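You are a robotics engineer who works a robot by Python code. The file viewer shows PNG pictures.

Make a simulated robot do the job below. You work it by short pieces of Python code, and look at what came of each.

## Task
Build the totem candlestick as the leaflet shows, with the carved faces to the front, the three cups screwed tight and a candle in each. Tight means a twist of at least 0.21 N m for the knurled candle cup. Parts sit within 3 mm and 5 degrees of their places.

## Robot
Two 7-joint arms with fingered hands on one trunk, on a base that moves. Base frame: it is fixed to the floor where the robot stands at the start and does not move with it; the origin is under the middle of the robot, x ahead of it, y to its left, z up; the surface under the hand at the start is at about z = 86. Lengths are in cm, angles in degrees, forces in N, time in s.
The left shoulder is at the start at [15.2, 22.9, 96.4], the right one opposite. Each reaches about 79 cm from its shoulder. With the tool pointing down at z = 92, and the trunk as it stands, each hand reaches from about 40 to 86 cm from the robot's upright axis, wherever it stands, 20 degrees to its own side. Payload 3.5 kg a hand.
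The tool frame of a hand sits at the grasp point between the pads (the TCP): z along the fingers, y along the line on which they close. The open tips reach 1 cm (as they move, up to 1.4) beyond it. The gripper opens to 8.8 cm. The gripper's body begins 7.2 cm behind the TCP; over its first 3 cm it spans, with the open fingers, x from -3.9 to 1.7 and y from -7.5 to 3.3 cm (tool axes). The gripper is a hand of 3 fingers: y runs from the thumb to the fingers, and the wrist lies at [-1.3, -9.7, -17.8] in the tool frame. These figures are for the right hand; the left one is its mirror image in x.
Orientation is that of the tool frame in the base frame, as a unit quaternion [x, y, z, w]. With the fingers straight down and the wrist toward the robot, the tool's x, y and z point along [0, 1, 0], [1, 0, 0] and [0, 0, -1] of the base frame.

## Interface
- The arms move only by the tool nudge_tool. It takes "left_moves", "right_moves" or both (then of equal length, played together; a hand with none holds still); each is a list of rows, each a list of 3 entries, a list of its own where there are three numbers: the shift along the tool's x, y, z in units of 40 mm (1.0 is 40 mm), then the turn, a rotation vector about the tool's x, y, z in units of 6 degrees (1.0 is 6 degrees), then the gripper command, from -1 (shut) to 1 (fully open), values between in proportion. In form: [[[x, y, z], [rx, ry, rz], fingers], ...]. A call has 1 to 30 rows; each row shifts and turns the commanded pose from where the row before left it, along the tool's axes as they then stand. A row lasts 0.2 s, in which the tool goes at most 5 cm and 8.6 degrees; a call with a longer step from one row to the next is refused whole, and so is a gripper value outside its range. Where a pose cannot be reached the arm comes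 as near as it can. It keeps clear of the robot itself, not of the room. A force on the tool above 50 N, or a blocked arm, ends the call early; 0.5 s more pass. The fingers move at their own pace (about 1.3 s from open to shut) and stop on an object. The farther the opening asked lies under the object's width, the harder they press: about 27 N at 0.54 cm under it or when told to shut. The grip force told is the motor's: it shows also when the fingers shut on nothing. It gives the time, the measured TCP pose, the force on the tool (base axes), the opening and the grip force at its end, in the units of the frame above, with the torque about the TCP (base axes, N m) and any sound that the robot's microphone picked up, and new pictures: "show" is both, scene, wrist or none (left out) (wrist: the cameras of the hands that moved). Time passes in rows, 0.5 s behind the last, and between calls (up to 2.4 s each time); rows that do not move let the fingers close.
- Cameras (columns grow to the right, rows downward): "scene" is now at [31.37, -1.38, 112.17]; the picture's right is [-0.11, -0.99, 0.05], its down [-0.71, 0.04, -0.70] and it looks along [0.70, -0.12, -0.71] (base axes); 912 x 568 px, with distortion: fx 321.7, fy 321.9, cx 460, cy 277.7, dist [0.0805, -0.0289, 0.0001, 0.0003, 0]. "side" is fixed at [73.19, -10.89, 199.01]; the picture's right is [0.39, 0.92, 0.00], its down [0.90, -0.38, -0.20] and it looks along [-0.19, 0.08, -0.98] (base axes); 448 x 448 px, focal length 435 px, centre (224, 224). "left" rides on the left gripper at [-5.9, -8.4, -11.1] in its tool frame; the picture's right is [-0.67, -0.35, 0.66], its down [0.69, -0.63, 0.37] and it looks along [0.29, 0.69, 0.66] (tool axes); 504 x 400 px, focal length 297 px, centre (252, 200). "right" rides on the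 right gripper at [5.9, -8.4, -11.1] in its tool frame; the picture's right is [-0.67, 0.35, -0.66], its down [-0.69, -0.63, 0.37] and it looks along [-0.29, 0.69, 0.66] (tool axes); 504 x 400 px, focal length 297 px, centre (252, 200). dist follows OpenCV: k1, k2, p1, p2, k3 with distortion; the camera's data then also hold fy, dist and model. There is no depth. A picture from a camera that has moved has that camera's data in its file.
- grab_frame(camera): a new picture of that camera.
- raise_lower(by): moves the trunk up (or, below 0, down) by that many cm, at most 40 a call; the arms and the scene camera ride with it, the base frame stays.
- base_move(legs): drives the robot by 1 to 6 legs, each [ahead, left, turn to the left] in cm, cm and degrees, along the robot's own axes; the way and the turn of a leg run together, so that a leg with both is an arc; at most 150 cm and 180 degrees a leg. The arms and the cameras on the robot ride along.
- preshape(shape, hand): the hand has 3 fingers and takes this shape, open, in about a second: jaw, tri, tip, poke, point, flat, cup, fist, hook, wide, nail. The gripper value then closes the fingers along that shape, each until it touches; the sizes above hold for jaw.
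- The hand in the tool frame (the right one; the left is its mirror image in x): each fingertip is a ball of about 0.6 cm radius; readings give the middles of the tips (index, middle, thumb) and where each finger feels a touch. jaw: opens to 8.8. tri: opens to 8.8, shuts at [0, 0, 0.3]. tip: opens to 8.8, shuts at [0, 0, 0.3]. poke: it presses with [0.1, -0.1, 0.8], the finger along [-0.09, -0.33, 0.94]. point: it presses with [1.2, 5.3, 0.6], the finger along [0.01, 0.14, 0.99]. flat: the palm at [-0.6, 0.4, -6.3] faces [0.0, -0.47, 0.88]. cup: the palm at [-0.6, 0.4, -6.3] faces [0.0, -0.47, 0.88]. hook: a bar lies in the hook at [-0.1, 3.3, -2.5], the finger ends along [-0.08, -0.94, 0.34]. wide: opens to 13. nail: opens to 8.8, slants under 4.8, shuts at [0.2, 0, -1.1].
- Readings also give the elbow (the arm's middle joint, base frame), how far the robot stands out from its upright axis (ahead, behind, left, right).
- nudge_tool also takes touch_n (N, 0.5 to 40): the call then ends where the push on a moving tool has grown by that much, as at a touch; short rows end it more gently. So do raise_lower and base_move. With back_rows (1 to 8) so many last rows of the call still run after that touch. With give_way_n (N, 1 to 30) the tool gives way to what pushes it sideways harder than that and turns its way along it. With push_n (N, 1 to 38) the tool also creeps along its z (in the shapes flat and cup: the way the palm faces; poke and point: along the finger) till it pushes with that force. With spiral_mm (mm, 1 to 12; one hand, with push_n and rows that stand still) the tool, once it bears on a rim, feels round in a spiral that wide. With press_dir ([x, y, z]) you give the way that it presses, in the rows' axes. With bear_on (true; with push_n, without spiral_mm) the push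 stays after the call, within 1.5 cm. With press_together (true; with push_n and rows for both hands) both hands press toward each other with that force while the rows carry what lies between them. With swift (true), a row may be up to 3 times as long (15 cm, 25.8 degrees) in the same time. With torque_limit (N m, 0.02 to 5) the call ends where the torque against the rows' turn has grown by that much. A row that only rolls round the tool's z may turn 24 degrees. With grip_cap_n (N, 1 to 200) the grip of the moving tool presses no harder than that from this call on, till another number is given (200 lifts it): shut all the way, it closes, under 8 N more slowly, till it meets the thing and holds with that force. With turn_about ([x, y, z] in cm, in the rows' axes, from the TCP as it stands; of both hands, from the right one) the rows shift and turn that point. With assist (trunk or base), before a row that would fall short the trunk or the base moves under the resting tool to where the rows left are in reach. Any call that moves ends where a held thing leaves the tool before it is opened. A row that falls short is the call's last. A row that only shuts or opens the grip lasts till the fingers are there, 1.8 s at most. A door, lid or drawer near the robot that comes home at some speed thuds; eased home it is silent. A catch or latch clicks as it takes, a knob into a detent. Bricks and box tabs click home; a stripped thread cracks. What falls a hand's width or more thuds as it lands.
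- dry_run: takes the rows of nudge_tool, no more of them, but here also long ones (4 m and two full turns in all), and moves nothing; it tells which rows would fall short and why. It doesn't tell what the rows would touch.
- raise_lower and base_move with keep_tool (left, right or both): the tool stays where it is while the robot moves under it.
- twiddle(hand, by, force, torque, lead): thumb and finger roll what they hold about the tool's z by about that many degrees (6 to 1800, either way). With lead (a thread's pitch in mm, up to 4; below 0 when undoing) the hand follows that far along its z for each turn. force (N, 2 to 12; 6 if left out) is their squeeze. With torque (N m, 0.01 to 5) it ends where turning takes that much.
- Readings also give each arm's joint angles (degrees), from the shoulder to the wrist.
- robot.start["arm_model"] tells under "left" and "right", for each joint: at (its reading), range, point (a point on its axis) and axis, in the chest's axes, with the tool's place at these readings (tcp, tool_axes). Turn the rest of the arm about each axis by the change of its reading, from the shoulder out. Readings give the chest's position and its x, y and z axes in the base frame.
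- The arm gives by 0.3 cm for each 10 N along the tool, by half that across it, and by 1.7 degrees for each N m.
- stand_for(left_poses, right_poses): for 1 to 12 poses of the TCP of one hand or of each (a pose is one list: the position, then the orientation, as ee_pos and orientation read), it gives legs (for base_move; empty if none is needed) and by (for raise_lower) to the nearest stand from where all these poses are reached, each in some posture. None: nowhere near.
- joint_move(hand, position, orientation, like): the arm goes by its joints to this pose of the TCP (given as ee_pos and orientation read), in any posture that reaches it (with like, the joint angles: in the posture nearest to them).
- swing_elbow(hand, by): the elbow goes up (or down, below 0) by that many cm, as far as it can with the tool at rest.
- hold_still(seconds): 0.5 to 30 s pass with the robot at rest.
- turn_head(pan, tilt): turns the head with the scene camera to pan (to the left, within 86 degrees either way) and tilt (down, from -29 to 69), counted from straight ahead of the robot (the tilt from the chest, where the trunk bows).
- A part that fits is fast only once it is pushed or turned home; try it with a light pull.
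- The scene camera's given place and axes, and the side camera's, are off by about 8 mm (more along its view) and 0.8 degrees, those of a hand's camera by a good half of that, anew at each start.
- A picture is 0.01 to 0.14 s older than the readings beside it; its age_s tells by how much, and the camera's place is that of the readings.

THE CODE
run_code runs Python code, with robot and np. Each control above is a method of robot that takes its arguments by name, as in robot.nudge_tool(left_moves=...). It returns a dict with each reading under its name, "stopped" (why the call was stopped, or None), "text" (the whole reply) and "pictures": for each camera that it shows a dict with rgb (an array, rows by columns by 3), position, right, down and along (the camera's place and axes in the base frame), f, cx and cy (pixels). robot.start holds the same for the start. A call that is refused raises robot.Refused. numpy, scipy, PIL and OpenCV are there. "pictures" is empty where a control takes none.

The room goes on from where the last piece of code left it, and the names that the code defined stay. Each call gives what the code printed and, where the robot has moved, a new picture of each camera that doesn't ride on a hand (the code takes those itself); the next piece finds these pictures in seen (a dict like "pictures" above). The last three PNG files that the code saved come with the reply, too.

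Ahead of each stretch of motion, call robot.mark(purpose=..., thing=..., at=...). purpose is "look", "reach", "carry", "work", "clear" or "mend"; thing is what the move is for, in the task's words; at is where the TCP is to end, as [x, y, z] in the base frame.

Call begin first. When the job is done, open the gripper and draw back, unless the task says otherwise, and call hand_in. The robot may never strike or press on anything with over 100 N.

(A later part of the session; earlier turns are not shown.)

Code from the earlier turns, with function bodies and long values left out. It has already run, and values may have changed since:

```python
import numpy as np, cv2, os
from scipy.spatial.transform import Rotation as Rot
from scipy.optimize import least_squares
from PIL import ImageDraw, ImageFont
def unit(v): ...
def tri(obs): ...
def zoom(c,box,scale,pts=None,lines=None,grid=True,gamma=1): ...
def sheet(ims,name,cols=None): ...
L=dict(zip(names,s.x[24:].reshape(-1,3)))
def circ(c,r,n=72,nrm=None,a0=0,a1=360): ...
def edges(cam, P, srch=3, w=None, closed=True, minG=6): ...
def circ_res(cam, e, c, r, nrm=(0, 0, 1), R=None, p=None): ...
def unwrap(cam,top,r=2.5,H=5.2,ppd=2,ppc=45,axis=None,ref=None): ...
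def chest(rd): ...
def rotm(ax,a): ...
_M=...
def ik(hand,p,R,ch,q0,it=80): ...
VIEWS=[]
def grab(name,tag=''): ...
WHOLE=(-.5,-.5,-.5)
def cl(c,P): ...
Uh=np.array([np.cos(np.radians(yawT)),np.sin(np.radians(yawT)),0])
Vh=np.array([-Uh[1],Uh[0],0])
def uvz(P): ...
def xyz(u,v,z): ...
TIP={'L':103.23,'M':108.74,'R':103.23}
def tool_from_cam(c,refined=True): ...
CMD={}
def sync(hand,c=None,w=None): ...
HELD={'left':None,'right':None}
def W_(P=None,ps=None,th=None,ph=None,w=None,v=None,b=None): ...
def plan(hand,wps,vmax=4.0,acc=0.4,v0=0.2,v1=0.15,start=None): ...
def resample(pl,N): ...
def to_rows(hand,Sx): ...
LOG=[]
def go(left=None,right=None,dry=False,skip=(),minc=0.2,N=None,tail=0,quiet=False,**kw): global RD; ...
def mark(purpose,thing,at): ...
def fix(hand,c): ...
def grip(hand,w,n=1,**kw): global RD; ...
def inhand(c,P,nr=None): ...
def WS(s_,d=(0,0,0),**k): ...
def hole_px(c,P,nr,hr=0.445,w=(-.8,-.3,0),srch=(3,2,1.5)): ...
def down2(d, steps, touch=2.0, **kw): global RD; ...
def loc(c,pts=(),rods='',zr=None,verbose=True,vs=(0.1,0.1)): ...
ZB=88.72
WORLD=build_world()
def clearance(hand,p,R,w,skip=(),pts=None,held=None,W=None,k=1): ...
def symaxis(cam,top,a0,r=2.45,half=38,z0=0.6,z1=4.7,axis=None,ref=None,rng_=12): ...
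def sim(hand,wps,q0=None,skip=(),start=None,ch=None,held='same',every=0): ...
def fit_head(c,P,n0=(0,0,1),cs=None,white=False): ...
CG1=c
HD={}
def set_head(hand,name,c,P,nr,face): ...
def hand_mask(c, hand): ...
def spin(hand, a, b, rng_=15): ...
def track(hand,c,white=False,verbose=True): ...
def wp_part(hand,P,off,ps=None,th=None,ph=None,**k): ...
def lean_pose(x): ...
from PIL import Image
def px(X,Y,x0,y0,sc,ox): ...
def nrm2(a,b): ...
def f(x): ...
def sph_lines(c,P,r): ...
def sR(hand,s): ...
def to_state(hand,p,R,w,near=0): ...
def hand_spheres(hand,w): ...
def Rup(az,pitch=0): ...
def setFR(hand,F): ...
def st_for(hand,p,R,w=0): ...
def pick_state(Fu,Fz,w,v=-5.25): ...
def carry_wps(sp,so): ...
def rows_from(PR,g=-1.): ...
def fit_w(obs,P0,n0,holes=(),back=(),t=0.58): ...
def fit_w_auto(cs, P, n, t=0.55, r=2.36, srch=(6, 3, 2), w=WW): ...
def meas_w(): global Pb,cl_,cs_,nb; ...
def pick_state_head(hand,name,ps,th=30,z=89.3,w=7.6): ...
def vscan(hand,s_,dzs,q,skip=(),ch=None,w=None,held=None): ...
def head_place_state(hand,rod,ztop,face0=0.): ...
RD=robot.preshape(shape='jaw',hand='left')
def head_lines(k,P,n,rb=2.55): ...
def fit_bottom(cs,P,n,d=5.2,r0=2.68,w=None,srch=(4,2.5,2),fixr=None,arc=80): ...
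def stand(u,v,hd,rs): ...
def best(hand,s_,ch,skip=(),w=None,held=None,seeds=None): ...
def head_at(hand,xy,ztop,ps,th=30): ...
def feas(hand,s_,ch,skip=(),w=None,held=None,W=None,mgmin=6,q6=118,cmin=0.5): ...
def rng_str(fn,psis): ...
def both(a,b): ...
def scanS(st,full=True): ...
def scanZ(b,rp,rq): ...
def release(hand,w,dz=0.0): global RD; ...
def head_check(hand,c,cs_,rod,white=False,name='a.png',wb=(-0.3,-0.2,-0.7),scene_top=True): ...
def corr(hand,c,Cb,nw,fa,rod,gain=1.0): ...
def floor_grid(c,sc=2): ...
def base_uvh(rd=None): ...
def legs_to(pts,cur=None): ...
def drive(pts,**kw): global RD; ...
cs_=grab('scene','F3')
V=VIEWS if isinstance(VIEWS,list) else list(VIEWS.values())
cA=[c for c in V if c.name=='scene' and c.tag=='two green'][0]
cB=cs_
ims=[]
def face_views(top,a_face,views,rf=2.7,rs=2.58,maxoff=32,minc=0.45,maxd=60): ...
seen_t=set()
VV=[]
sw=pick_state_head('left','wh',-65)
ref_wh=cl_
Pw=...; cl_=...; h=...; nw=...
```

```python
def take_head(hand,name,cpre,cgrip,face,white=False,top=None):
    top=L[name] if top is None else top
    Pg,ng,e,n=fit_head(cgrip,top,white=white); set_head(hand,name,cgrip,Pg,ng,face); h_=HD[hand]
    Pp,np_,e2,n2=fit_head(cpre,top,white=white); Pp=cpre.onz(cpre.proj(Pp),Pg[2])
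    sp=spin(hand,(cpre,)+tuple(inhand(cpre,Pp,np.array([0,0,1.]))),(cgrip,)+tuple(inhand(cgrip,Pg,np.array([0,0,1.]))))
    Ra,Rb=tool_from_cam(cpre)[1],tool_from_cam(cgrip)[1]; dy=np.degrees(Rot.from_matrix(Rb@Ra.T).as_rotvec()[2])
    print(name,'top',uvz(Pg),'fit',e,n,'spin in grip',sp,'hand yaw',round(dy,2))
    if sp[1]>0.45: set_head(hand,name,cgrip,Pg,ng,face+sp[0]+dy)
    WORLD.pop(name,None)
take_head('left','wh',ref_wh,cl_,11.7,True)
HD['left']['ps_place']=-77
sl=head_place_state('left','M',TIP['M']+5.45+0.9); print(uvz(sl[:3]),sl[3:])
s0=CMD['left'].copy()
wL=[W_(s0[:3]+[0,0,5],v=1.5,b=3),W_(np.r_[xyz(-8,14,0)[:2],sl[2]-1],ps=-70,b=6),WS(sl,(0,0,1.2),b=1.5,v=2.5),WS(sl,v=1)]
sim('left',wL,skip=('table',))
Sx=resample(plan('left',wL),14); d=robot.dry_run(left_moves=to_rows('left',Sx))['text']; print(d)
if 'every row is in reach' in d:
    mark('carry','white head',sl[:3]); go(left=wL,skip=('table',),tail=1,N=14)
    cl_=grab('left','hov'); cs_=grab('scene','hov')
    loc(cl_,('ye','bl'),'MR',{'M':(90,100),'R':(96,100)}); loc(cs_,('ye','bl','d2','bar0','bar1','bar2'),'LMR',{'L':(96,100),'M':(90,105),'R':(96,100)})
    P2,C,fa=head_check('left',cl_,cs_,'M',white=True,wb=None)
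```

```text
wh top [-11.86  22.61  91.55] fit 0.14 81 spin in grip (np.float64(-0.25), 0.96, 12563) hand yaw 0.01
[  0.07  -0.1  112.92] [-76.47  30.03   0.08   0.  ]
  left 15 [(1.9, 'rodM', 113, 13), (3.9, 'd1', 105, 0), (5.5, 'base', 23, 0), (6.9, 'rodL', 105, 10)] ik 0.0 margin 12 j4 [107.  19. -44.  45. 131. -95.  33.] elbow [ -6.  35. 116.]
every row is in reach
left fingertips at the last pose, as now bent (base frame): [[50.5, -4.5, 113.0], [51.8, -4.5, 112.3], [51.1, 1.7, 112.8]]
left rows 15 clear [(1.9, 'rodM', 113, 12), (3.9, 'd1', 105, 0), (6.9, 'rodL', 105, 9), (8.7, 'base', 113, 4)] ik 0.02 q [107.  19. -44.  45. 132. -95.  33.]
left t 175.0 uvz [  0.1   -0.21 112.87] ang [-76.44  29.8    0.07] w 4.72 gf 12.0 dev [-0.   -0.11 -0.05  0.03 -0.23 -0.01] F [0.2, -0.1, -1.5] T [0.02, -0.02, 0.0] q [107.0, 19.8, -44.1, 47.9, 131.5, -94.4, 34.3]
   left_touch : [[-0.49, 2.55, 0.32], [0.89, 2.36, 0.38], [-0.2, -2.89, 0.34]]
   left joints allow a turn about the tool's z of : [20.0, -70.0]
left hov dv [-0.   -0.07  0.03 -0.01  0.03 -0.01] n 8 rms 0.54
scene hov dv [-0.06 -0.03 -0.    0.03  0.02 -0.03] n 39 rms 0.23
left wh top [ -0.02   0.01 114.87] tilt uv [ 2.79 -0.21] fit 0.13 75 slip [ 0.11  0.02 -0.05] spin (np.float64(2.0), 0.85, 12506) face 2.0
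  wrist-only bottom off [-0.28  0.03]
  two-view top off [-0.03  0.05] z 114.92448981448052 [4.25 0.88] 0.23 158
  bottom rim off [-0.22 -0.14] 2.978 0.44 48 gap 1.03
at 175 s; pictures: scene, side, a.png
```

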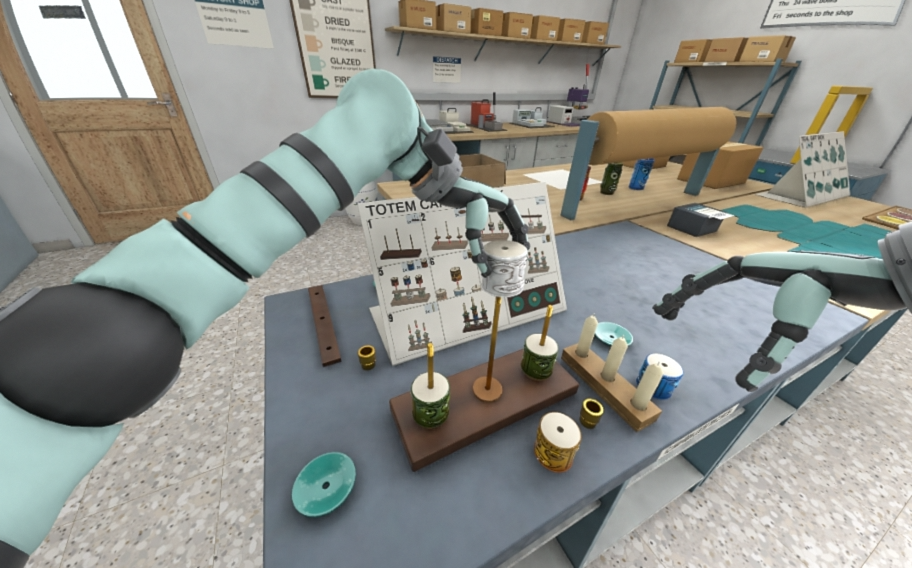

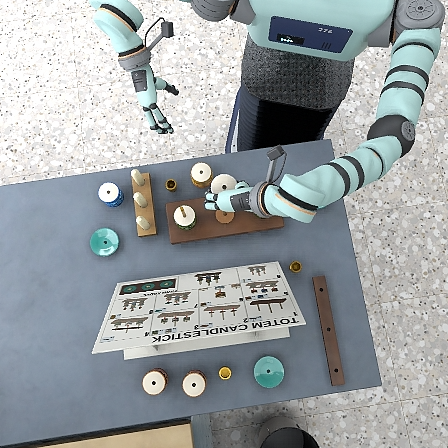

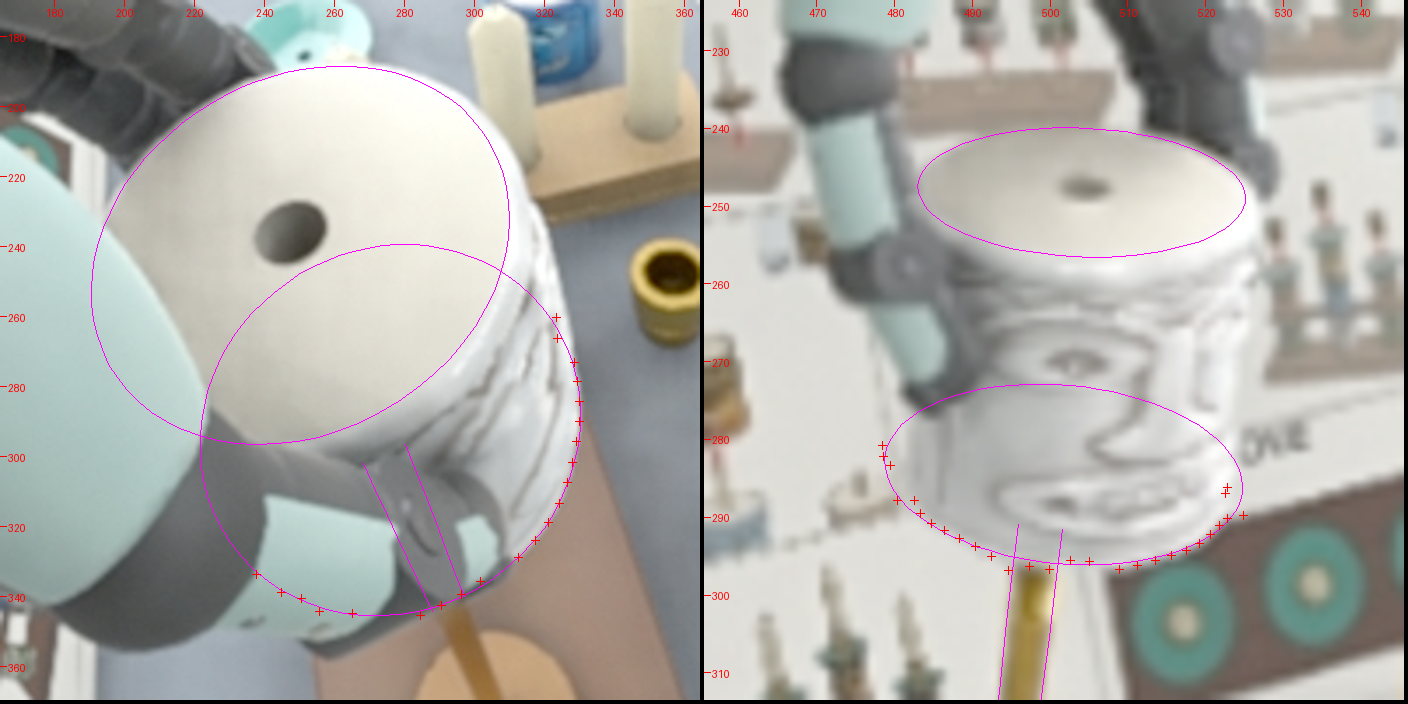

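```python
def arc_edges(c,C,r,n,a0,a1,sr=4,w=None):
    # edges on the part of the bottom rim that lies between azimuths a0..a1 (deg, from the direction to the camera)
    v=unit(np.r_[(c.p-C)[:2],0]); C0=circ(C,r,180,n); az=np.degrees(np.arctan2(np.cross(v,C0-C)[:,2],(C0-C)@v)); e=edges(c,C0,sr,w,minG=4)
    k=np.linalg.norm(e[:,None]-c.proj(C0)[None],axis=2).argmin(1); return e[(az[k]>a0)&(az[k]<a1)]
ref=HD['left']['ref']; pr,Rr=tool_from_cam(ref); Pr=pr+Rr@HD['left']['ct0']; up=np.array([0,0,1.])
er=arc_edges(ref,Pr-5.2*up,2.78,up,45,85,w=(0.33,0.33,0.33)); 
fr=least_squares(lambda x:circ_res(ref,er,Pr-x[0]*up,x[1],up),[5.2,2.75],loss='cauchy',f_scale=0.3); print('ref d,r',fr.x,len(er),np.median(np.abs(fr.fun)))
fr=least_squares(lambda x:circ_res(ref,er,Pr-5.2*up,x[0],up),[2.75],loss='cauchy',f_scale=0.3); rb=fr.x[0]; print(rb)
p,R=tool_from_cam(cl_); Pt=p+R@HD['left']['ct']; print(uvz(Pt),uvz(P2))
lean=unit(np.cross(up,R[:,1]))
e1=arc_edges(cl_,P2-5.2*unit(up+0.07*lean),rb,up,45,85,w=(0.2,0.4,0.4))
for PP in (Pt,P2):
    f=least_squares(lambda x:circ_res(cl_,e1,PP-5.2*unit(up+x[0]*lean),rb,unit(up+x[0]*lean)),[0.07],loss='cauchy',f_scale=0.3); n_=unit(up+f.x[0]*lean)
    print('tilt',np.degrees(f.x),len(e1),np.median(np.abs(f.fun)),'bottom',uvz(PP-5.45*n_))
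print('face scene',symaxis(cs_,P2,0,r=2.7,axis=n_),symaxis(cs_,P2,0,r=2.6,axis=n_))
u=cs_.proj(P2-3*n_)
sheet([zoom(ref,(220,200,350,360),4.4,pts=er,lines=[cl(ref,circ(Pr-5.2*up,rb))]),zoom(cl_,(220,200,350,360),4.4,pts=e1,lines=[cl(cl_,circ(P2-5.2*n_,rb,nrm=n_))]),zoom(cs_,(u[0]-35,u[1]-35,u[0]+35,u[1]+35),10,lines=[cl(cs_,circ(P2-5.2*n_,2.725,nrm=n_))],gamma=2.5)],'b.png')
```

```text
ref d,r [4.51 2.86] 19 0.24138142759024916
2.765590836523801
[ -0.02   0.01 114.87] [ -0.03   0.05 114.92]
tilt [4.47] 20 0.23756925491043263 bottom [ -0.43  -0.09 109.43]
tilt [4.2] 20 0.2541049011591117 bottom [ -0.41  -0.05 109.49]
face scene (np.float64(0.4), np.float64(0.58), 'view -37') (np.float64(2.2), np.float64(0.47), 'view -37')
at 175 s; pictures: none, as the robot has not moved
```

View /workdir/runs/start0/b.png

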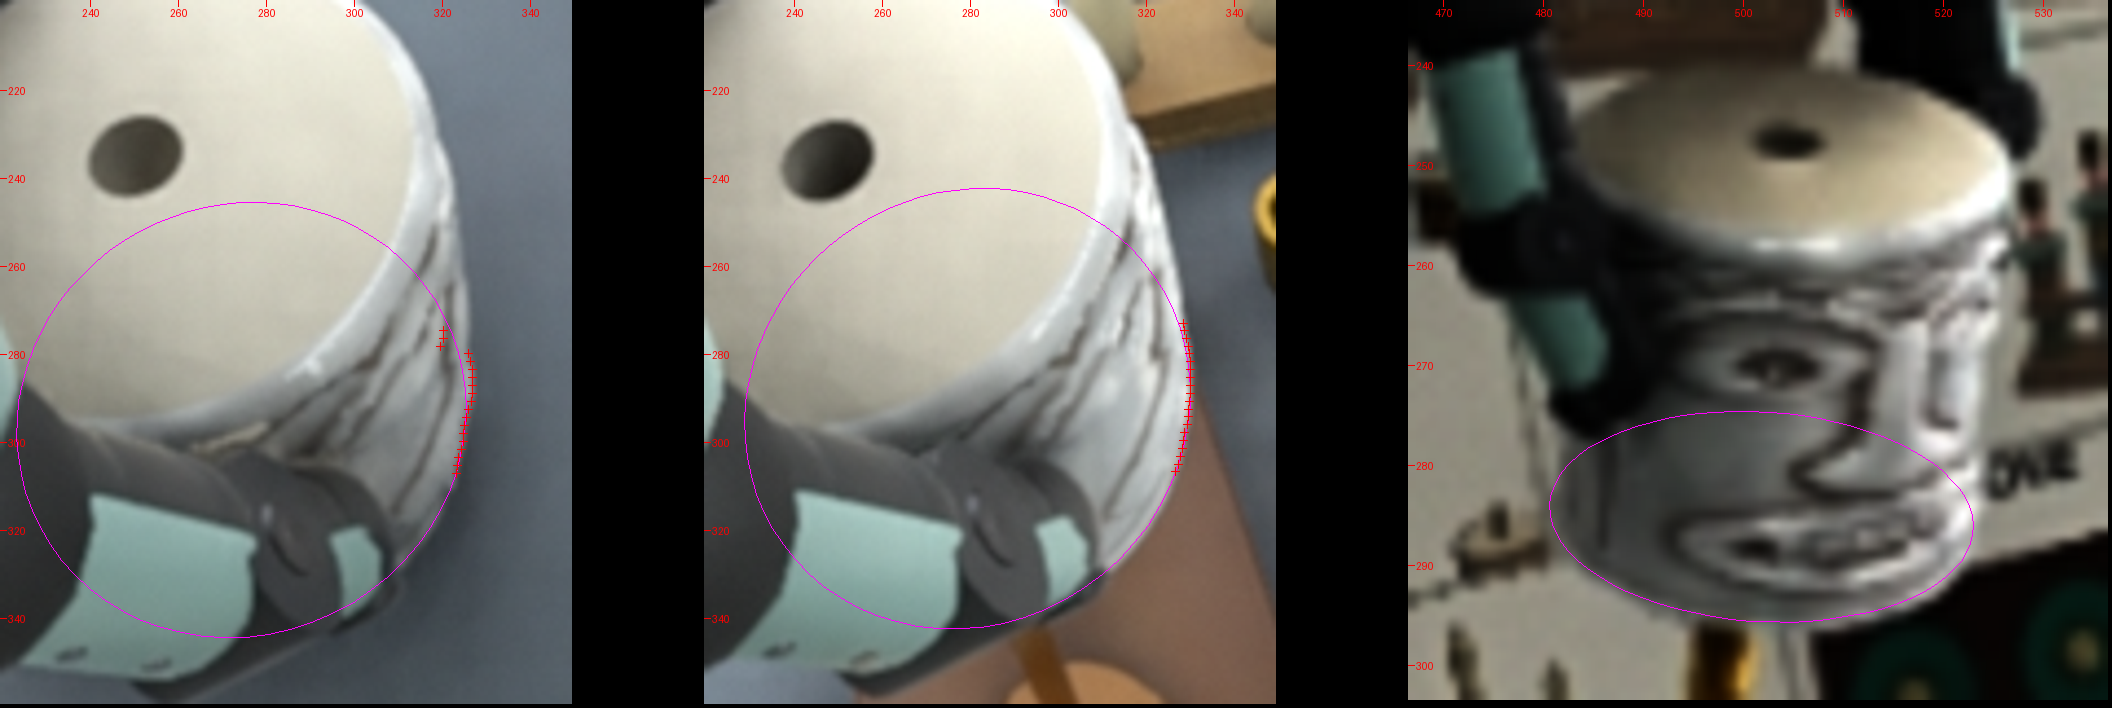

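```python
nw=unit(up+np.radians(4.3)*lean); Pt2=(Pt+P2)/2
HD['left']['nt']=R.T@nw; HD['left']['bias']=HD['left']['bias']+0*nw
d=corr('left',cl_,Pt2-5.45*nw,nw,1.0,'M'); d[2]=-2.7
mark('carry','white head',CMD['left'][:3]+[0,0,-20])
down2({'left':tuple(d)},[0.2,0.25,0.2,0.2,0.25,0.35,0.4,0.4,0.45],touch=2.5)
cl_=grab('left','hov'); cs_=grab('scene','hov')
loc(cl_,('ye','bl'),'MR',{'M':(90,98),'R':(96,100)}); loc(cs_,('ye','bl','d2','bar0','bar1','bar2'),'LMR',{'L':(96,100),'M':(90,103),'R':(96,100)})
P2,C,fa=head_check('left',cl_,cs_,'M',white=True,wb=None,name='c.png')
e1=arc_edges(cl_,P2-5.2*up,rb,up,45,85,sr=5,w=(0.2,0.4,0.4)); f=least_squares(lambda x:circ_res(cl_,e1,P2-5.2*unit(up+x[0]*lean),rb,unit(up+x[0]*lean)),[0.0],loss='cauchy',f_scale=0.3); print('tilt',np.degrees(f.x),len(e1),np.median(np.abs(f.fun)))
print('face scene',symaxis(cs_,P2,0,r=2.7))
```

```text
left fix [-0.13  0.03  0.09 -0.04 -0.13 -0.02]
corr [ 0.15 -0.04  0.02 -1.   -4.29 -0.  ]
t 177.8 stop: None
left z 110.22 dev [ 0.16  0.04 -0.08 -0.07  0.41 -0.11] F [0.2, 0.6, -1.2] T [0.0, -0.01, 0.0] w 4.72 gf 11.9
   left_touch : [[-0.51, 2.47, 0.32], [0.82, 2.51, 0.4], [0.03, -2.87, 0.32]]
left hov dv [ 0.04  0.05  0.09  0.05 -0.04  0.02] n 5 rms 0.48
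scene hov dv [-0.05 -0.02  0.    0.03  0.03 -0.02] n 38 rms 0.22
left wh top [  0.09   0.04 112.11] tilt uv [-1.26 -1.4 ] fit 0.13 78 slip [ 0.15  0.01 -0.05] spin (np.float64(2.25), 0.79, 12272) face 1.2
  wrist-only bottom off [0.21 0.17]
  two-view top off [0.09 0.06] z 112.14130457786437 [ 0.39 -0.05] 0.21 167
  bottom rim off [0.22 0.04] 2.905 0.47 45 gap -1.75
tilt [0.7] 20 0.5980246408391618
face scene (np.float64(-0.8), np.float64(0.64), 'view -36')
at 178 s; pictures: scene, side, c.png
```

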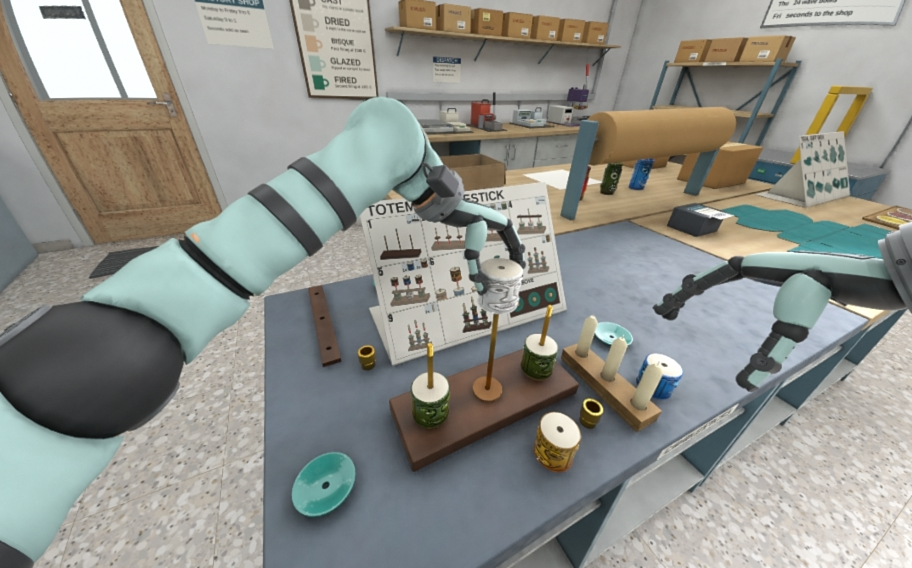

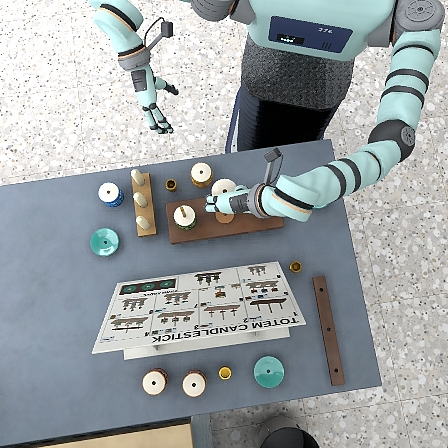

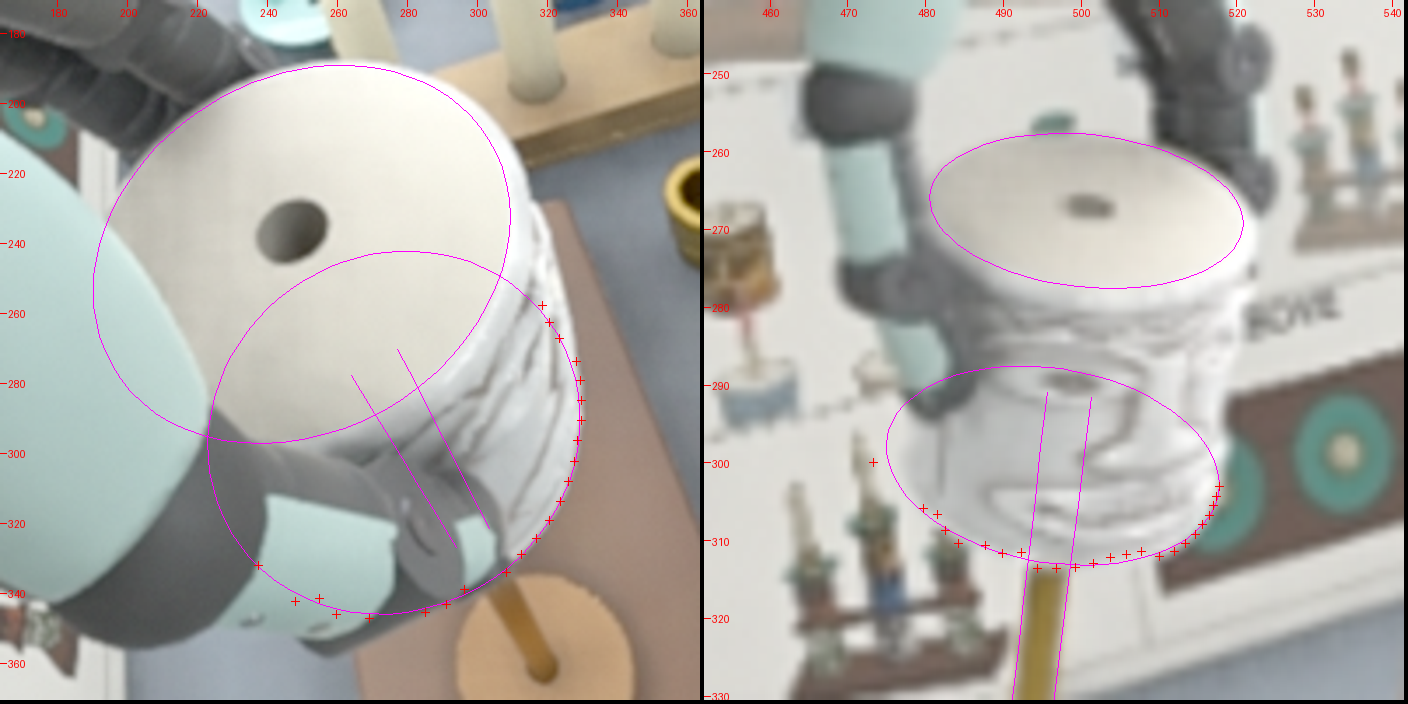

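```python
s_=CMD['left']; print(vscan('left',s_,(-4,-8,-12,-15,-17.3),np.array(RD['left_joint angles']),('table','wM'),w=5.0)[0])
d=-0.07*Uh-0.04*Vh
down2({'left':(d[0],d[1],-17.35,0,-0.4,0)},[1,2,2,2,2,2,2,2,1.2,0.6,0.3,0.25],touch=5)
cl_=grab('left','low'); cs_=grab('scene','low')
loc(cl_,('ye',),'R',{'R':(96,100)}); loc(cs_,('ye','bl','d2','bar0','bar1','bar2'),'LR',{'L':(96,100),'R':(96,100)})
P,nw,fa=track('left',cl_,True); print('face scene',symaxis(cs_,np.r_[L['rodM'][:2],P[2]],0,r=2.7))
print('R side',symaxis(cl_,np.r_[L['rodR'][:2],94.95],-90,r=2.58))
Image.fromarray(cl_.rgb).resize((1008,800),Image.LANCZOS).save('a.png')
```

```text
e0.0 mg40(j5) q[85, 17, -49, 59, 113, -77, 21] elb[-5, 37, 104] [(1.7, 'rodM', 30), (2.2, 'rodL', 36), (2.9, 'hL', 5)]
t 185.2 stop: None
left z 93.03 dev [ 0.21 -0.08  0.08  0.11  0.09  0.18] F [-0.4, -0.7, 0.3] T [-0.02, 0.03, 0.01] w 4.75 gf 11.8
   left_touch : [[-0.52, 2.46, 0.4], [0.72, 2.51, 0.36], [0.02, -2.91, 0.32]]
left low dv [-0.06 -0.03  0.05 -0.03  0.01 -0.  ] n 4 rms 0.29
scene low dv [-0.03 -0.01 -0.01  0.02  0.04 -0.02] n 40 rms 0.26
left wh top [-0.04  0.04 94.97] tilt uv [-0.2  -1.27] fit 0.19 69 slip [ 0.15 -0.   -0.06] spin (np.float64(3.75), 0.47, 12522) face -1.0
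face scene (np.float64(-1.7), np.float64(0.58), 'view -37')
R side (np.float64(-91.0), np.float64(0.6), 'view -83')
at 185 s; pictures: scene, side, a.png
```

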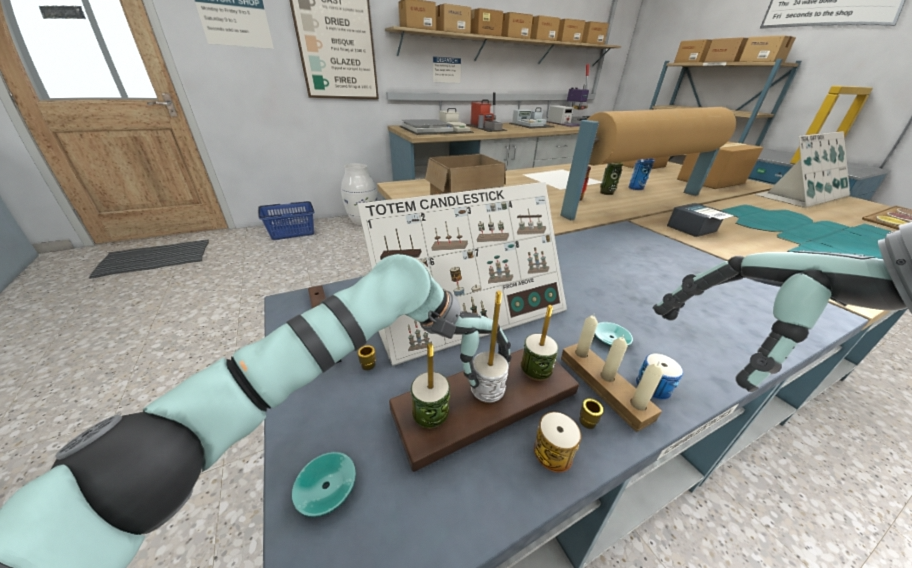

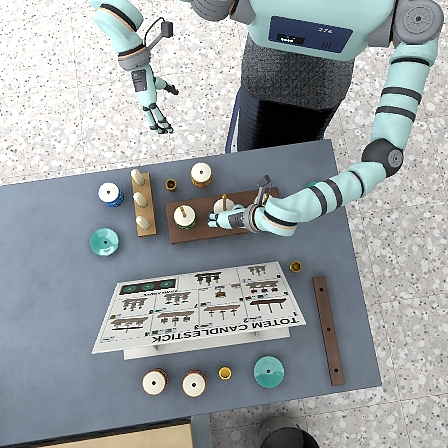

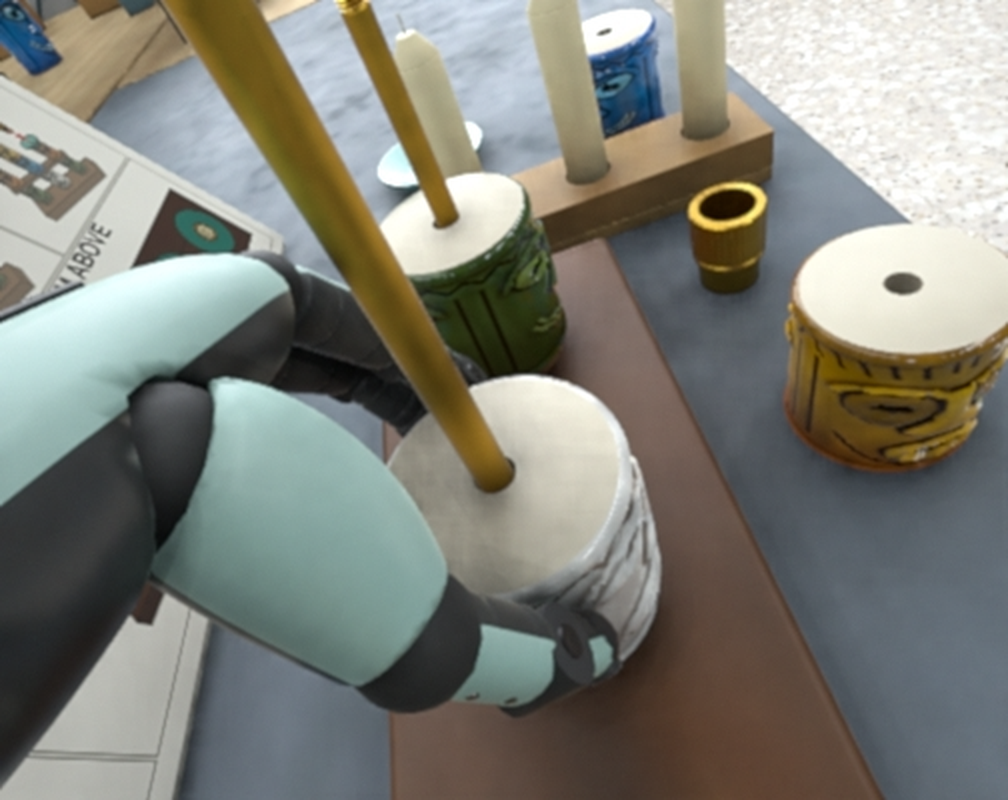

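```python
WORLD['hM']=('cyl',L['rodM'][:2].copy(),2.8,ZB,95.0)
print([uvz(L['bar%d'%i]).round(2).tolist() for i in range(3)])
def desc(r): return '   .   ' if r is None else ('  %-5s'%r[1][1][:5] if r[0] is None else '%3d/%-3d'%(r[0][5],np.minimum(r[0]-_M['left']['rg'][:,0],_M['left']['rg'][:,1]-r[0])[[0,1,2,4,5,6]].min()))
def st(u,v,z,ps,th,w): return np.r_[xyz(u,v,z),ps,th,0,w]
sk=('table','bar','wh','g2','hL','hM','hR','wL','wM','wR')
print('stand                 Lpick   Lp0hi   Lp0lo  L180hi  L180lo |  Rpick   Rp0hi   Rp0lo  R180hi  R180lo')
for S_ in ((-48,30,-20,13),(-38,48,-40,13),(-25,58,-50,13),(-25,58,-75,13),(-10,60,-60,13),(-10,60,-80,13),(-10,60,-100,13),(-10,60,-100,22),(5,60,-80,13),(5,60,-100,13),(5,60,-100,22),(10,60,-120,13),(10,60,-120,22),(20,60,-90,13)):
    ch=stand(*S_); o=[]
    for hand,up_,sg_ in (('left',36.35,1),('right',28.95,-1)):
        o.append(desc(feas(hand,st(up_,21.4,87,-90,0,5),ch,sk,q6=125)))
        for ps,sv in ((0,1),(-180,-1)):
            for z in (110,95.8): o.append(desc(feas(hand,st(0,3.7*sg_*sv,z,ps,0,4),ch,sk,q6=125)))
    print('%-20s'%str(S_),' '.join(o[:5]),'|',' '.join(o[5:]))
```

```text
[[22.8, 21.63, 87.11], [32.8, 21.56, 87.11], [42.79, 21.49, 87.11]]
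stand                 Lpick   Lp0hi   Lp0lo  L180hi  L180lo |  Rpick   Rp0hi   Rp0lo  R180hi  R180lo
(-48, 30, -20, 13)      .    -115/39  -102/32     .       .    |    .    -97/53  -83/74     .       .   
(-38, 48, -40, 13)      .       .    -110/26     .       .    |    .    -102/50  -83/64     .       .   
(-25, 58, -50, 13)   -78/68     .       .       .       .    |    .    -110/44  -93/57     .       .   
(-25, 58, -75, 13)   -86/66  -123/8   -101/9      .       .    |    .       .       .       .       .   
(-10, 60, -60, 13)   -72/79     .       .       .       .    | -104/21  -117/33  -101/48     .       .   
(-10, 60, -80, 13)   -82/74     .       .       .       .    |    .       .    -97/45     .       .   
(-10, 60, -100, 13)   -4/9      .       .       .      leaf  |    .       .       .       .       .   
(-10, 60, -100, 22)  -16/34     .       .    -121/42  -105/52  |    .       .       .       .       .   
(5, 60, -80, 13)     -88/72     .       .       .       .    | -94/19     .    -111/42     .       .   
(5, 60, -100, 13)       .       .       .    -119/42    leaf  |    .       .       .       .       .   
(5, 60, -100, 22)    -61/58     .       .       .       .    |    .       .       .       .       .   
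(10, 60, -120, 13)      .       .       .      leaf    leaf  |    .       .       .       .       .   
(10, 60, -120, 22)      .       .       .      leaf    leaf  |    .       .       .       .       .   
(20, 60, -90, 13)       .       .       .       .       .    | -101/13     .    -123/36     .       .
at 185 s; pictures: none, as the robot has not moved
```

```python
V=VIEWS if isinstance(VIEWS,list) else list(VIEWS.values())
c1_=[c for c in V if c.name=='left' and c.tag=='wh'][0]; c2_=[c for c in V if c.name=='left' and c.tag=='wh gripped'][0]; cd=grab('side','F3')
def outline(c,b,z,fr=20,re=25,hw=23):
    a=np.radians(b[2]); pts=[(fr,hw),(fr,-hw),(-re,-hw),(-re,hw),(fr,hw)]; o=[]
    for p,q in zip(pts[:-1],pts[1:]):
        X=np.array([[b[0]+(p[0]+(q[0]-p[0])*t)*np.cos(a)-(p[1]+(q[1]-p[1])*t)*np.sin(a),b[1]+(p[0]+(q[0]-p[0])*t)*np.sin(a)+(p[1]+(q[1]-p[1])*t)*np.cos(a),z] for t in np.linspace(0,1,12)])
        X=X[((X-c.p)@c.R[:,2])>0.3*np.linalg.norm(X-c.p,axis=1)]
        if len(X)>1: o.append(c.proj(X))
    return o
b=RD['robot x, y, heading']
sheet([zoom(c1_,(330,250,504,400),4,lines=outline(c1_,b,0)+outline(c1_,b,25),gamma=0.6),zoom(cd,(200,40,380,190),4,lines=outline(cd,b,0)+outline(cd,b,25),gamma=0.5),zoom(CG1,(0,250,174,400),4,lines=outline(CG1,[3.9,10.5,-13.9],0)+outline(CG1,[3.9,10.5,-13.9],25),gamma=0.6)],'b.png')
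print(robot.start['stands out'])
```

```text
[51.2, 24.7, 42.7, 57.0]
at 185 s; pictures: none, as the robot has not moved
```

View /workdir/runs/start0/b.png

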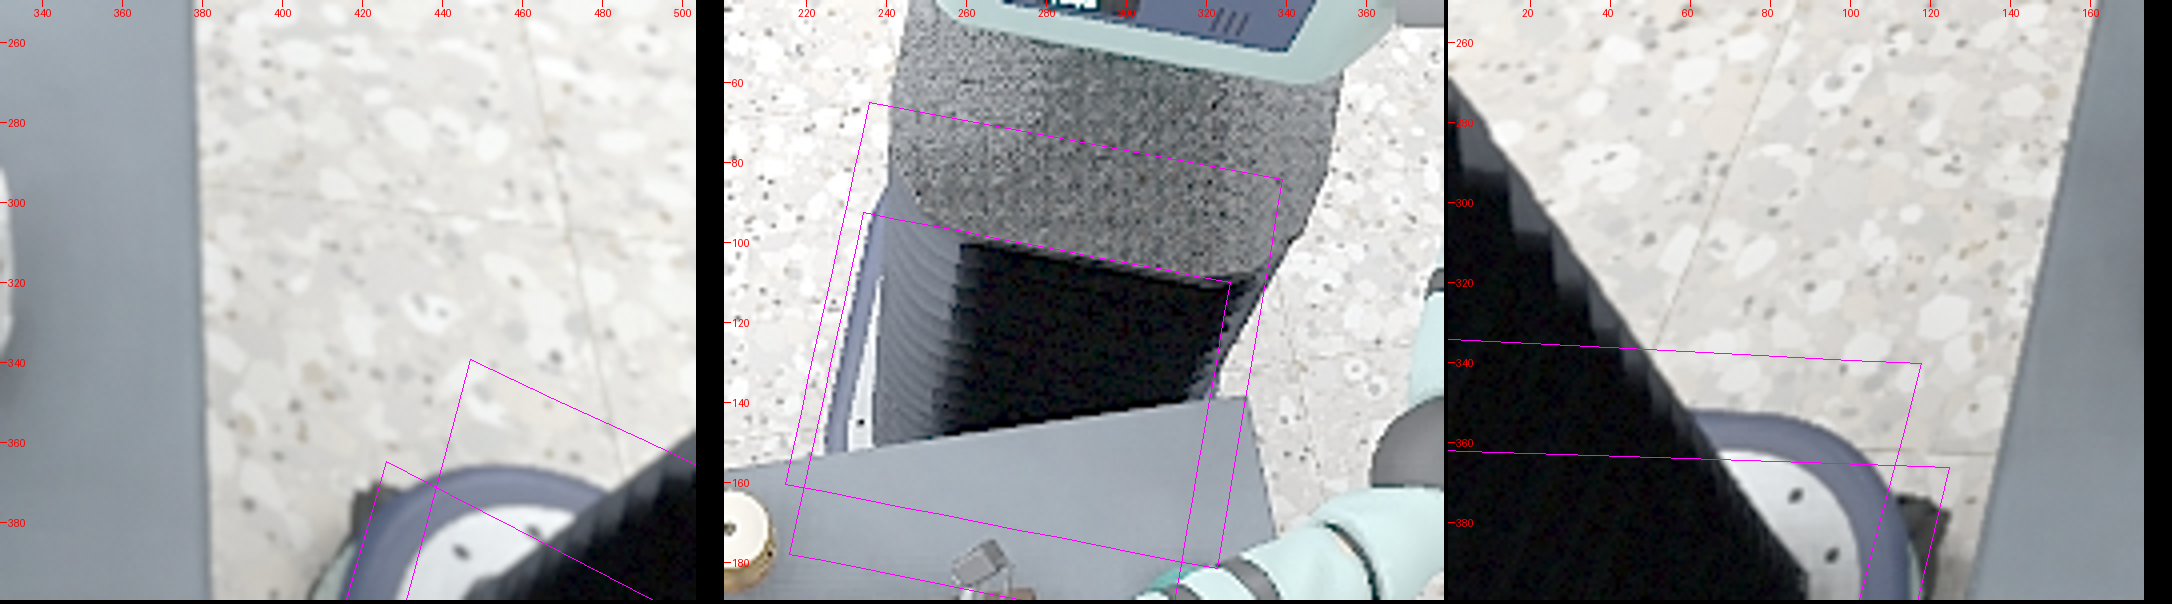

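```python
def foot_clear(u,v,hd,fr=22,re=25,hw=22,rc=6):
    a=np.radians(hd); t=np.linspace(0,1,15)[:,None]; C=np.array([(fr-rc,hw-rc),(fr-rc,rc-hw),(rc-re,rc-hw),(rc-re,hw-rc),(fr-rc,hw-rc)])
    X=np.concatenate([p*(1-t)+q*t for p,q in zip(C[:-1],C[1:])]); X=X@np.array([[np.cos(a),np.sin(a)],[-np.sin(a),np.cos(a)]])+[u,v]
    d=np.stack([np.maximum(-17.4-X[:,0],X[:,0]-47.8),X[:,1]-32],1); return round(float((np.linalg.norm(np.maximum(d,0),axis=1)+np.minimum(d.max(1),0)).min()-rc),1)
print('F3',foot_clear(-48,30,-20))
print('stand                clear  Lpick  L180hi  L180lo |  Rpick   Rp0hi   Rp0lo')
for S_ in ((-20,58,-90,13),(-20,58,-90,20),(-10,58,-90,13),(-10,58,-90,20),(-10,58,-90,26),(-3,58,-90,20),(-3,58,-90,26),(-12,61,-100,20),(-18,61,-105,20),(-10,63,-75,13),(-10,64,-62,16),(0,62,-77,13),(5,58,-90,13)):
    ch=stand(*S_); o=[desc(feas('left',st(28.6,21.6,87,-90,0,5),ch,sk,q6=128))]+[desc(feas('left',st(0,4.2,z,-180,0,4),ch,sk,q6=128)) for z in (109.8,95.8)]
    o+=[desc(feas('right',st(28.6,21.6,87,-90,0,5),ch,sk,q6=128))]+[desc(feas('right',st(0,-4.2,z,0,0,4),ch,sk,q6=128)) for z in (109.8,95.8)]
    print('%-20s'%str(S_),'%4.1f'%foot_clear(*S_[:3]),' '.join(o[:3]),'|',' '.join(o[3:]))
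for b in ((20,58,-90),(12,61,-100),(8,62,-107)): scanZ(b,(0,6),())
for b in ((-10,58,-90),(-15,61,-100)): scanZ(b,(),(13,22))
```

```text
F3 6.1
stand                clear  Lpick  L180hi  L180lo |  Rpick   Rp0hi   Rp0lo
(-20, 58, -90, 13)    4.0 -14/19  -126/10  -113/28  |    .       .       .   
(-20, 58, -90, 20)    4.0 -16/38  -123/22  -111/39  |    .       .       .   
(-10, 58, -90, 13)    4.0    .    -120/21    leaf  |    .       .       .   
(-10, 58, -90, 20)    4.0 -78/54  -116/32  -101/46  |    .       .       .   
(-10, 58, -90, 26)    4.0 -48/66  -111/40  -94/50  |    .       .       .   
(-3, 58, -90, 20)     4.0 -74/68  -110/38  -92/49  |    .       .       .   
(-3, 58, -90, 26)     4.0 -64/74  -104/44  -86/44  |    .       .       .   
(-12, 61, -100, 20)   4.5 -27/32  -118/28  -105/44  |    .       .       .   
(-18, 61, -105, 20)   3.4 -13/24  -120/20  -109/38  |    .       .       .   
(-10, 63, -75, 13)    6.1 -81/76     .    -110/34  |    .       .    -100/47 
(-10, 64, -62, 16)    4.4 -68/77     .       .    | -99/14  -116/45  -101/55 
(0, 62, -77, 13)      4.8 -87/75     .    -98/29  | -101/20  -124/37  -109/47 
(5, 58, -90, 13)      4.0    .      leaf    leaf  | -99/13  -126/36  -109/45 
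base (20, 58, -90)
                 |        |        |   
r1 rs0        ...........#r#####...s...
r2 rs0        .........rr##cccc##......
r1 rs6        ............r######ss....
r2 rs6        ........rrr##cccc.......s
base (12, 61, -100)
                 |        |        |   
r1 rs0        ............r#####dfsss..
r2 rs0        ..........r##cccc##s.....
r1 rs6        .............######sss...
r2 rs6        .........rr##cccc#......s
base (8, 62, -107)
                 |        |        |   
r1 rs0        ............rddddddffs...
r2 rs0        ...........##cccc##ss....
r1 rs6        .............#####dssss..
r2 rs6        ..........r##cccc##f.ss..
base (-10, 58, -90)
                 |        |        |   
on L rs13     ......ll#######..........
on R rs13     .........llllllrr........
on L rs22     ......#########..........
on R rs22     ..........#####rrrr..#...
base (-15, 61, -100)
                 |        |        |   
on L rs13     ......l########..........
on R rs13     .........#llll#rr........
on L rs22     ......##########.........
on R rs22     ..........#####rrrr...#..
at 185 s; pictures: none, as the robot has not moved
```

```python
def rel2w(b,ahead,left_,z):
    a=np.radians(b[2]); return xyz(b[0]+ahead*np.cos(a)-left_*np.sin(a),b[1]+ahead*np.sin(a)+left_*np.cos(a),z)
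def arc_path(cur,legs,n=12):
    cur=np.array(cur,float); o=[cur.copy()]
    for a_,l_,t_ in legs:
        for i in range(n):
            h=np.radians(cur[2]+t_/n/2); cur=cur+[(a_*np.cos(h)-l_*np.sin(h))/n,(a_*np.sin(h)+l_*np.cos(h))/n,t_/n]; o.append(cur.copy())
    return np.array(o)
def drive_check(pts,states=None,qs=None,dz=0,skip=('table',)):
    b0=base_uvh(); legs=legs_to(pts); path=arc_path(b0,legs); print('legs',np.round(legs,1).tolist(),'foot',min(foot_clear(*b) for b in path))
    for h_ in ('left','right'):
        s_=(states or CMD)[h_]; R=sR(h_,s_); q=np.array((qs or {}).get(h_,RD[h_+'_joint angles']),float); pts_=ik(h_,s_[:3],R,chest(RD),q)[2]; out=[]
        for i,b in enumerate(path):
            Q=rotm([0,0,1],np.radians(b[2]-b0[2])); T=lambda X:(X-xyz(b0[0],b0[1],0))@Q.T+xyz(b[0],b[1],dz)
            out+=[o+(i,) for o in clearance(h_,T(s_[:3]),Q@R,max(s_[6],RD[h_+'_gripper_width']),skip,T(pts_),HELD[h_],k=2)]
        sn={}
        for o in sorted(out): sn.setdefault(o[1],o)
        print(' ',h_,list(sn.values())[:3],'ends',uvz(T(s_[:3])))
_h=HELD['left']; HELD['left']=None
b=base_uvh(); s1=CMD['left'].copy(); s1[6]=6.8; R=sR('left',s1)
wL=[W_(s1[:3]-5*R[:,2],v=2,b=2.5),W_(xyz(8,5,102),b=4),W_(xyz(8,26,101),ps=-55,th=20,w=5.5,b=8),W_(rel2w(b,37,36,97),ps=b[2]-8,th=5,ph=0,w=5.5)]
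q,s_=sim('left',wL,start=s1,skip=('table',))
Sx=resample(plan('left',wL,start=s1),20); print(robot.dry_run(left_moves=to_rows('left',Sx))['text'])
for pts in ([(-8,58,-90)],[(-35,61,-58),(-8,58,-90)],[(-38,60,-52),(-8,58.5,-90)]):
    drive_check(pts,{'left':s_,'right':CMD['right']},{'left':q},dz=9)
HELD['left']=_h
```

```text
left 18 [(0.3, 'hM', 4, 0), (1.6, 'rodM', 30, 0), (2.2, 'rodL', 33, 0), (2.3, 'hL', 3, 1)] ik 0.0 margin 6 j4 [ 37. 139. -45. 138. 111. -19.  28.] elbow [-28.  71. 131.]
every row is in reach
left fingertips at the last pose, as now bent (base frame): [[64.6, 46.0, 96.6], [65.5, 47.0, 96.4], [60.4, 50.5, 96.6]]
legs [[0.1, 51.9, -69.8]] foot 1.6
  left [(4.8, 'leaf', 26, 12), (13.4, 'strut3', 23, 12), (17.6, 'bar', 20, 10)] ends [ 28.02  21.01 106.  ]
  right [(21.2, 'rodM', 10, 0), (22.8, 'rodR', 20, 0), (27.8, 'wick3', 20, 3)] ends [-34.37  17.39 121.92]
legs [[-9.5, 32.8, -37.8], [10.5, 25.5, -32.0]] foot 4.0
  left [(4.8, 'leaf', 26, 24), (13.4, 'strut3', 23, 24), (17.5, 'bar', 20, 22)] ends [ 28.  21. 106.]
  right [(21.2, 'rodM', 10, 0), (22.8, 'rodR', 20, 0), (31.3, 'ye', 20, 6)] ends [-34.38  17.38 121.92]
legs [[-9.6, 30.4, -31.8], [11.4, 28.4, -38.0]] foot 4.5
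  left [(5.2, 'leaf', 26, 24), (13.9, 'strut3', 23, 24), (17.5, 'bar', 20, 22)] ends [ 28.   21.5 106. ]
  right [(21.2, 'rodM', 10, 0), (22.8, 'rodR', 20, 0), (31.4, 'ye', 20, 7)] ends [-34.38  17.88 121.92]
at 185 s; pictures: scene, side
```

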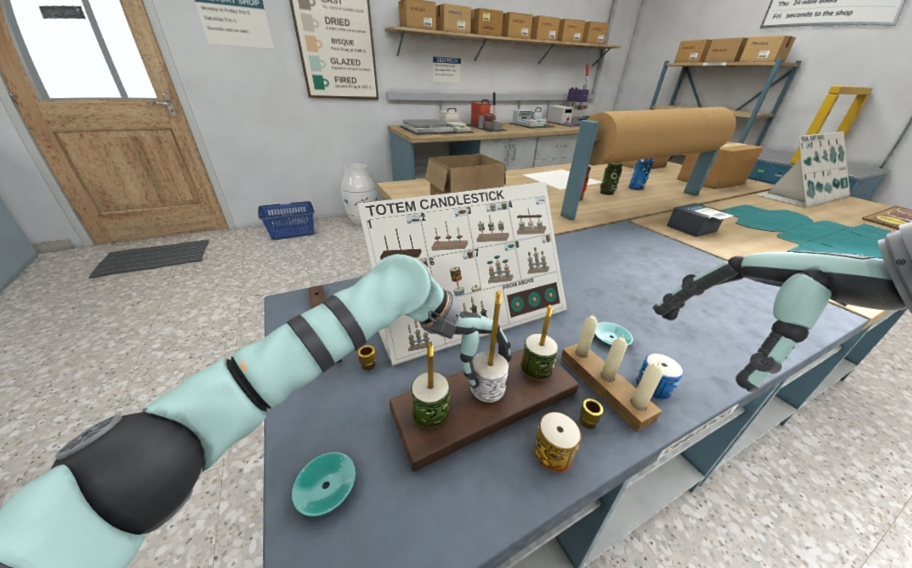

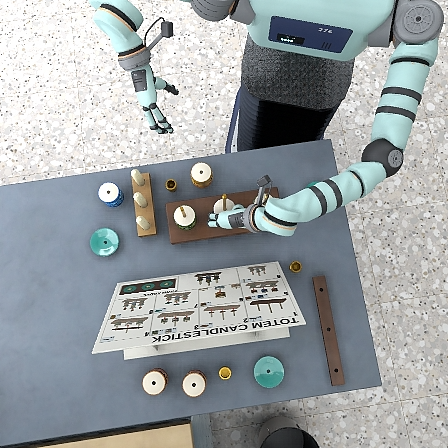

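```python
mark('clear','white head',CMD['left'][:3]+[2,0,13])
release('left',6.8)
s1=CMD['left'].copy(); R=sR('left',s1)
go(left=[W_(s1[:3]-4*R[:,2]+1.2*Uh,v=2)],skip=('table',))
def trunk(by,**kw):
    global RD
    RD=robot.raise_lower(by=by,**kw); LOG.append(RD['text']); print('t',RD['clock'],RD['stopped'],RD['trunk travel left (down, up)'])
    for h_ in ('left','right'): sync(h_); print(h_,uvz(CMD[h_][:3]),CMD[h_][3:],RD[h_+'_joint angles'])
trunk(9)
b=base_uvh()
wL=[W_(xyz(7,10,108),b=5),W_(xyz(7,30,102),ps=-55,th=18,w=5.5,b=8),W_(rel2w(b,37,36,97),ps=b[2]-5,th=3,ph=0,w=5.5)]
q,s_=sim('left',wL,skip=('table',))
drive_check([(-38,60,-52),(-8,58.5,-90)],{'left':s_,'right':CMD['right']},{'left':q})
cs_=grab('scene','three'); loc(cs_,('ye','bl','d2','bar0','bar1','bar2'),'LR',{'L':(96,100),'R':(96,100)})
for rod in 'LMR': print(rod,symaxis(cs_,np.r_[L['rod'+rod][:2],94.95],0,r=2.7))
```

```text
left released t 186.4 None w 6.78 F [0.3, 0.4, 0.0] []
left rows 3 clear [(0.3, 'hM', 4, 0)] ik 0.01 q [ 90.  17. -46.  50. 117. -83.  18.]
left t 187.4 uvz [ 3.02  0.36 96.57] ang [-77.52  25.43   0.21] w 6.81 gf 0.1 dev [ 0.15  0.1  -0.   -0.01  0.23  0.15] F [-0.8, -0.4, 0.7] T [0.01, 0.0, -0.01] q [89.9, 17.5, -45.9, 52.3, 116.9, -83.2, 19.6]
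   left joints allow a turn about the tool's z of : [20.0, -90.0]
t 189.0 None [-27.4, 18.0]
left [  3.1    0.21 105.42] [-77.69  25.18  -0.06   6.8 ] [87.7, 4.1, -24.3, 29.0, 103.2, -91.4, 7.9]
right [-18.94  -8.52 121.84] [-17.23  29.86   0.4    7.6 ] [70.4, 110.2, -42.0, 123.1, 134.0, -61.7, 62.3]
  left 16 [(3.7, 'rodM', 0, 0), (4.6, 'rodL', 0, 2), (6.5, 'rodR', 10, 0), (10.9, 'hL', 0, 2)] ik 0.0 margin 11 j4 [ -4.  59.  15. 133.  84. -93.  53.] elbow [-28.  76. 105.]
legs [[-9.6, 30.4, -31.8], [11.4, 28.4, -38.0]] foot 4.5
  left [(6.4, 'leaf', 16, 24), (8.5, 'bar', 20, 22), (13.9, 'c2', 10, 21)] ends [28.  21.5 97. ]
  right [(21.0, 'rodM', 10, 0), (22.7, 'rodR', 20, 0), (31.2, 'ye', 20, 7)] ends [-34.23  17.78 121.84]
scene three dv [-0.1   0.03  0.05 -0.01  0.01 -0.02] n 39 rms 0.4
L (np.float64(3.1), np.float64(0.58), 'view -21')
M (np.float64(-1.5), np.float64(0.59), 'view -34')
R (np.float64(1.0), np.float64(0.42), 'view -44')
at 189 s; pictures: scene, side
```

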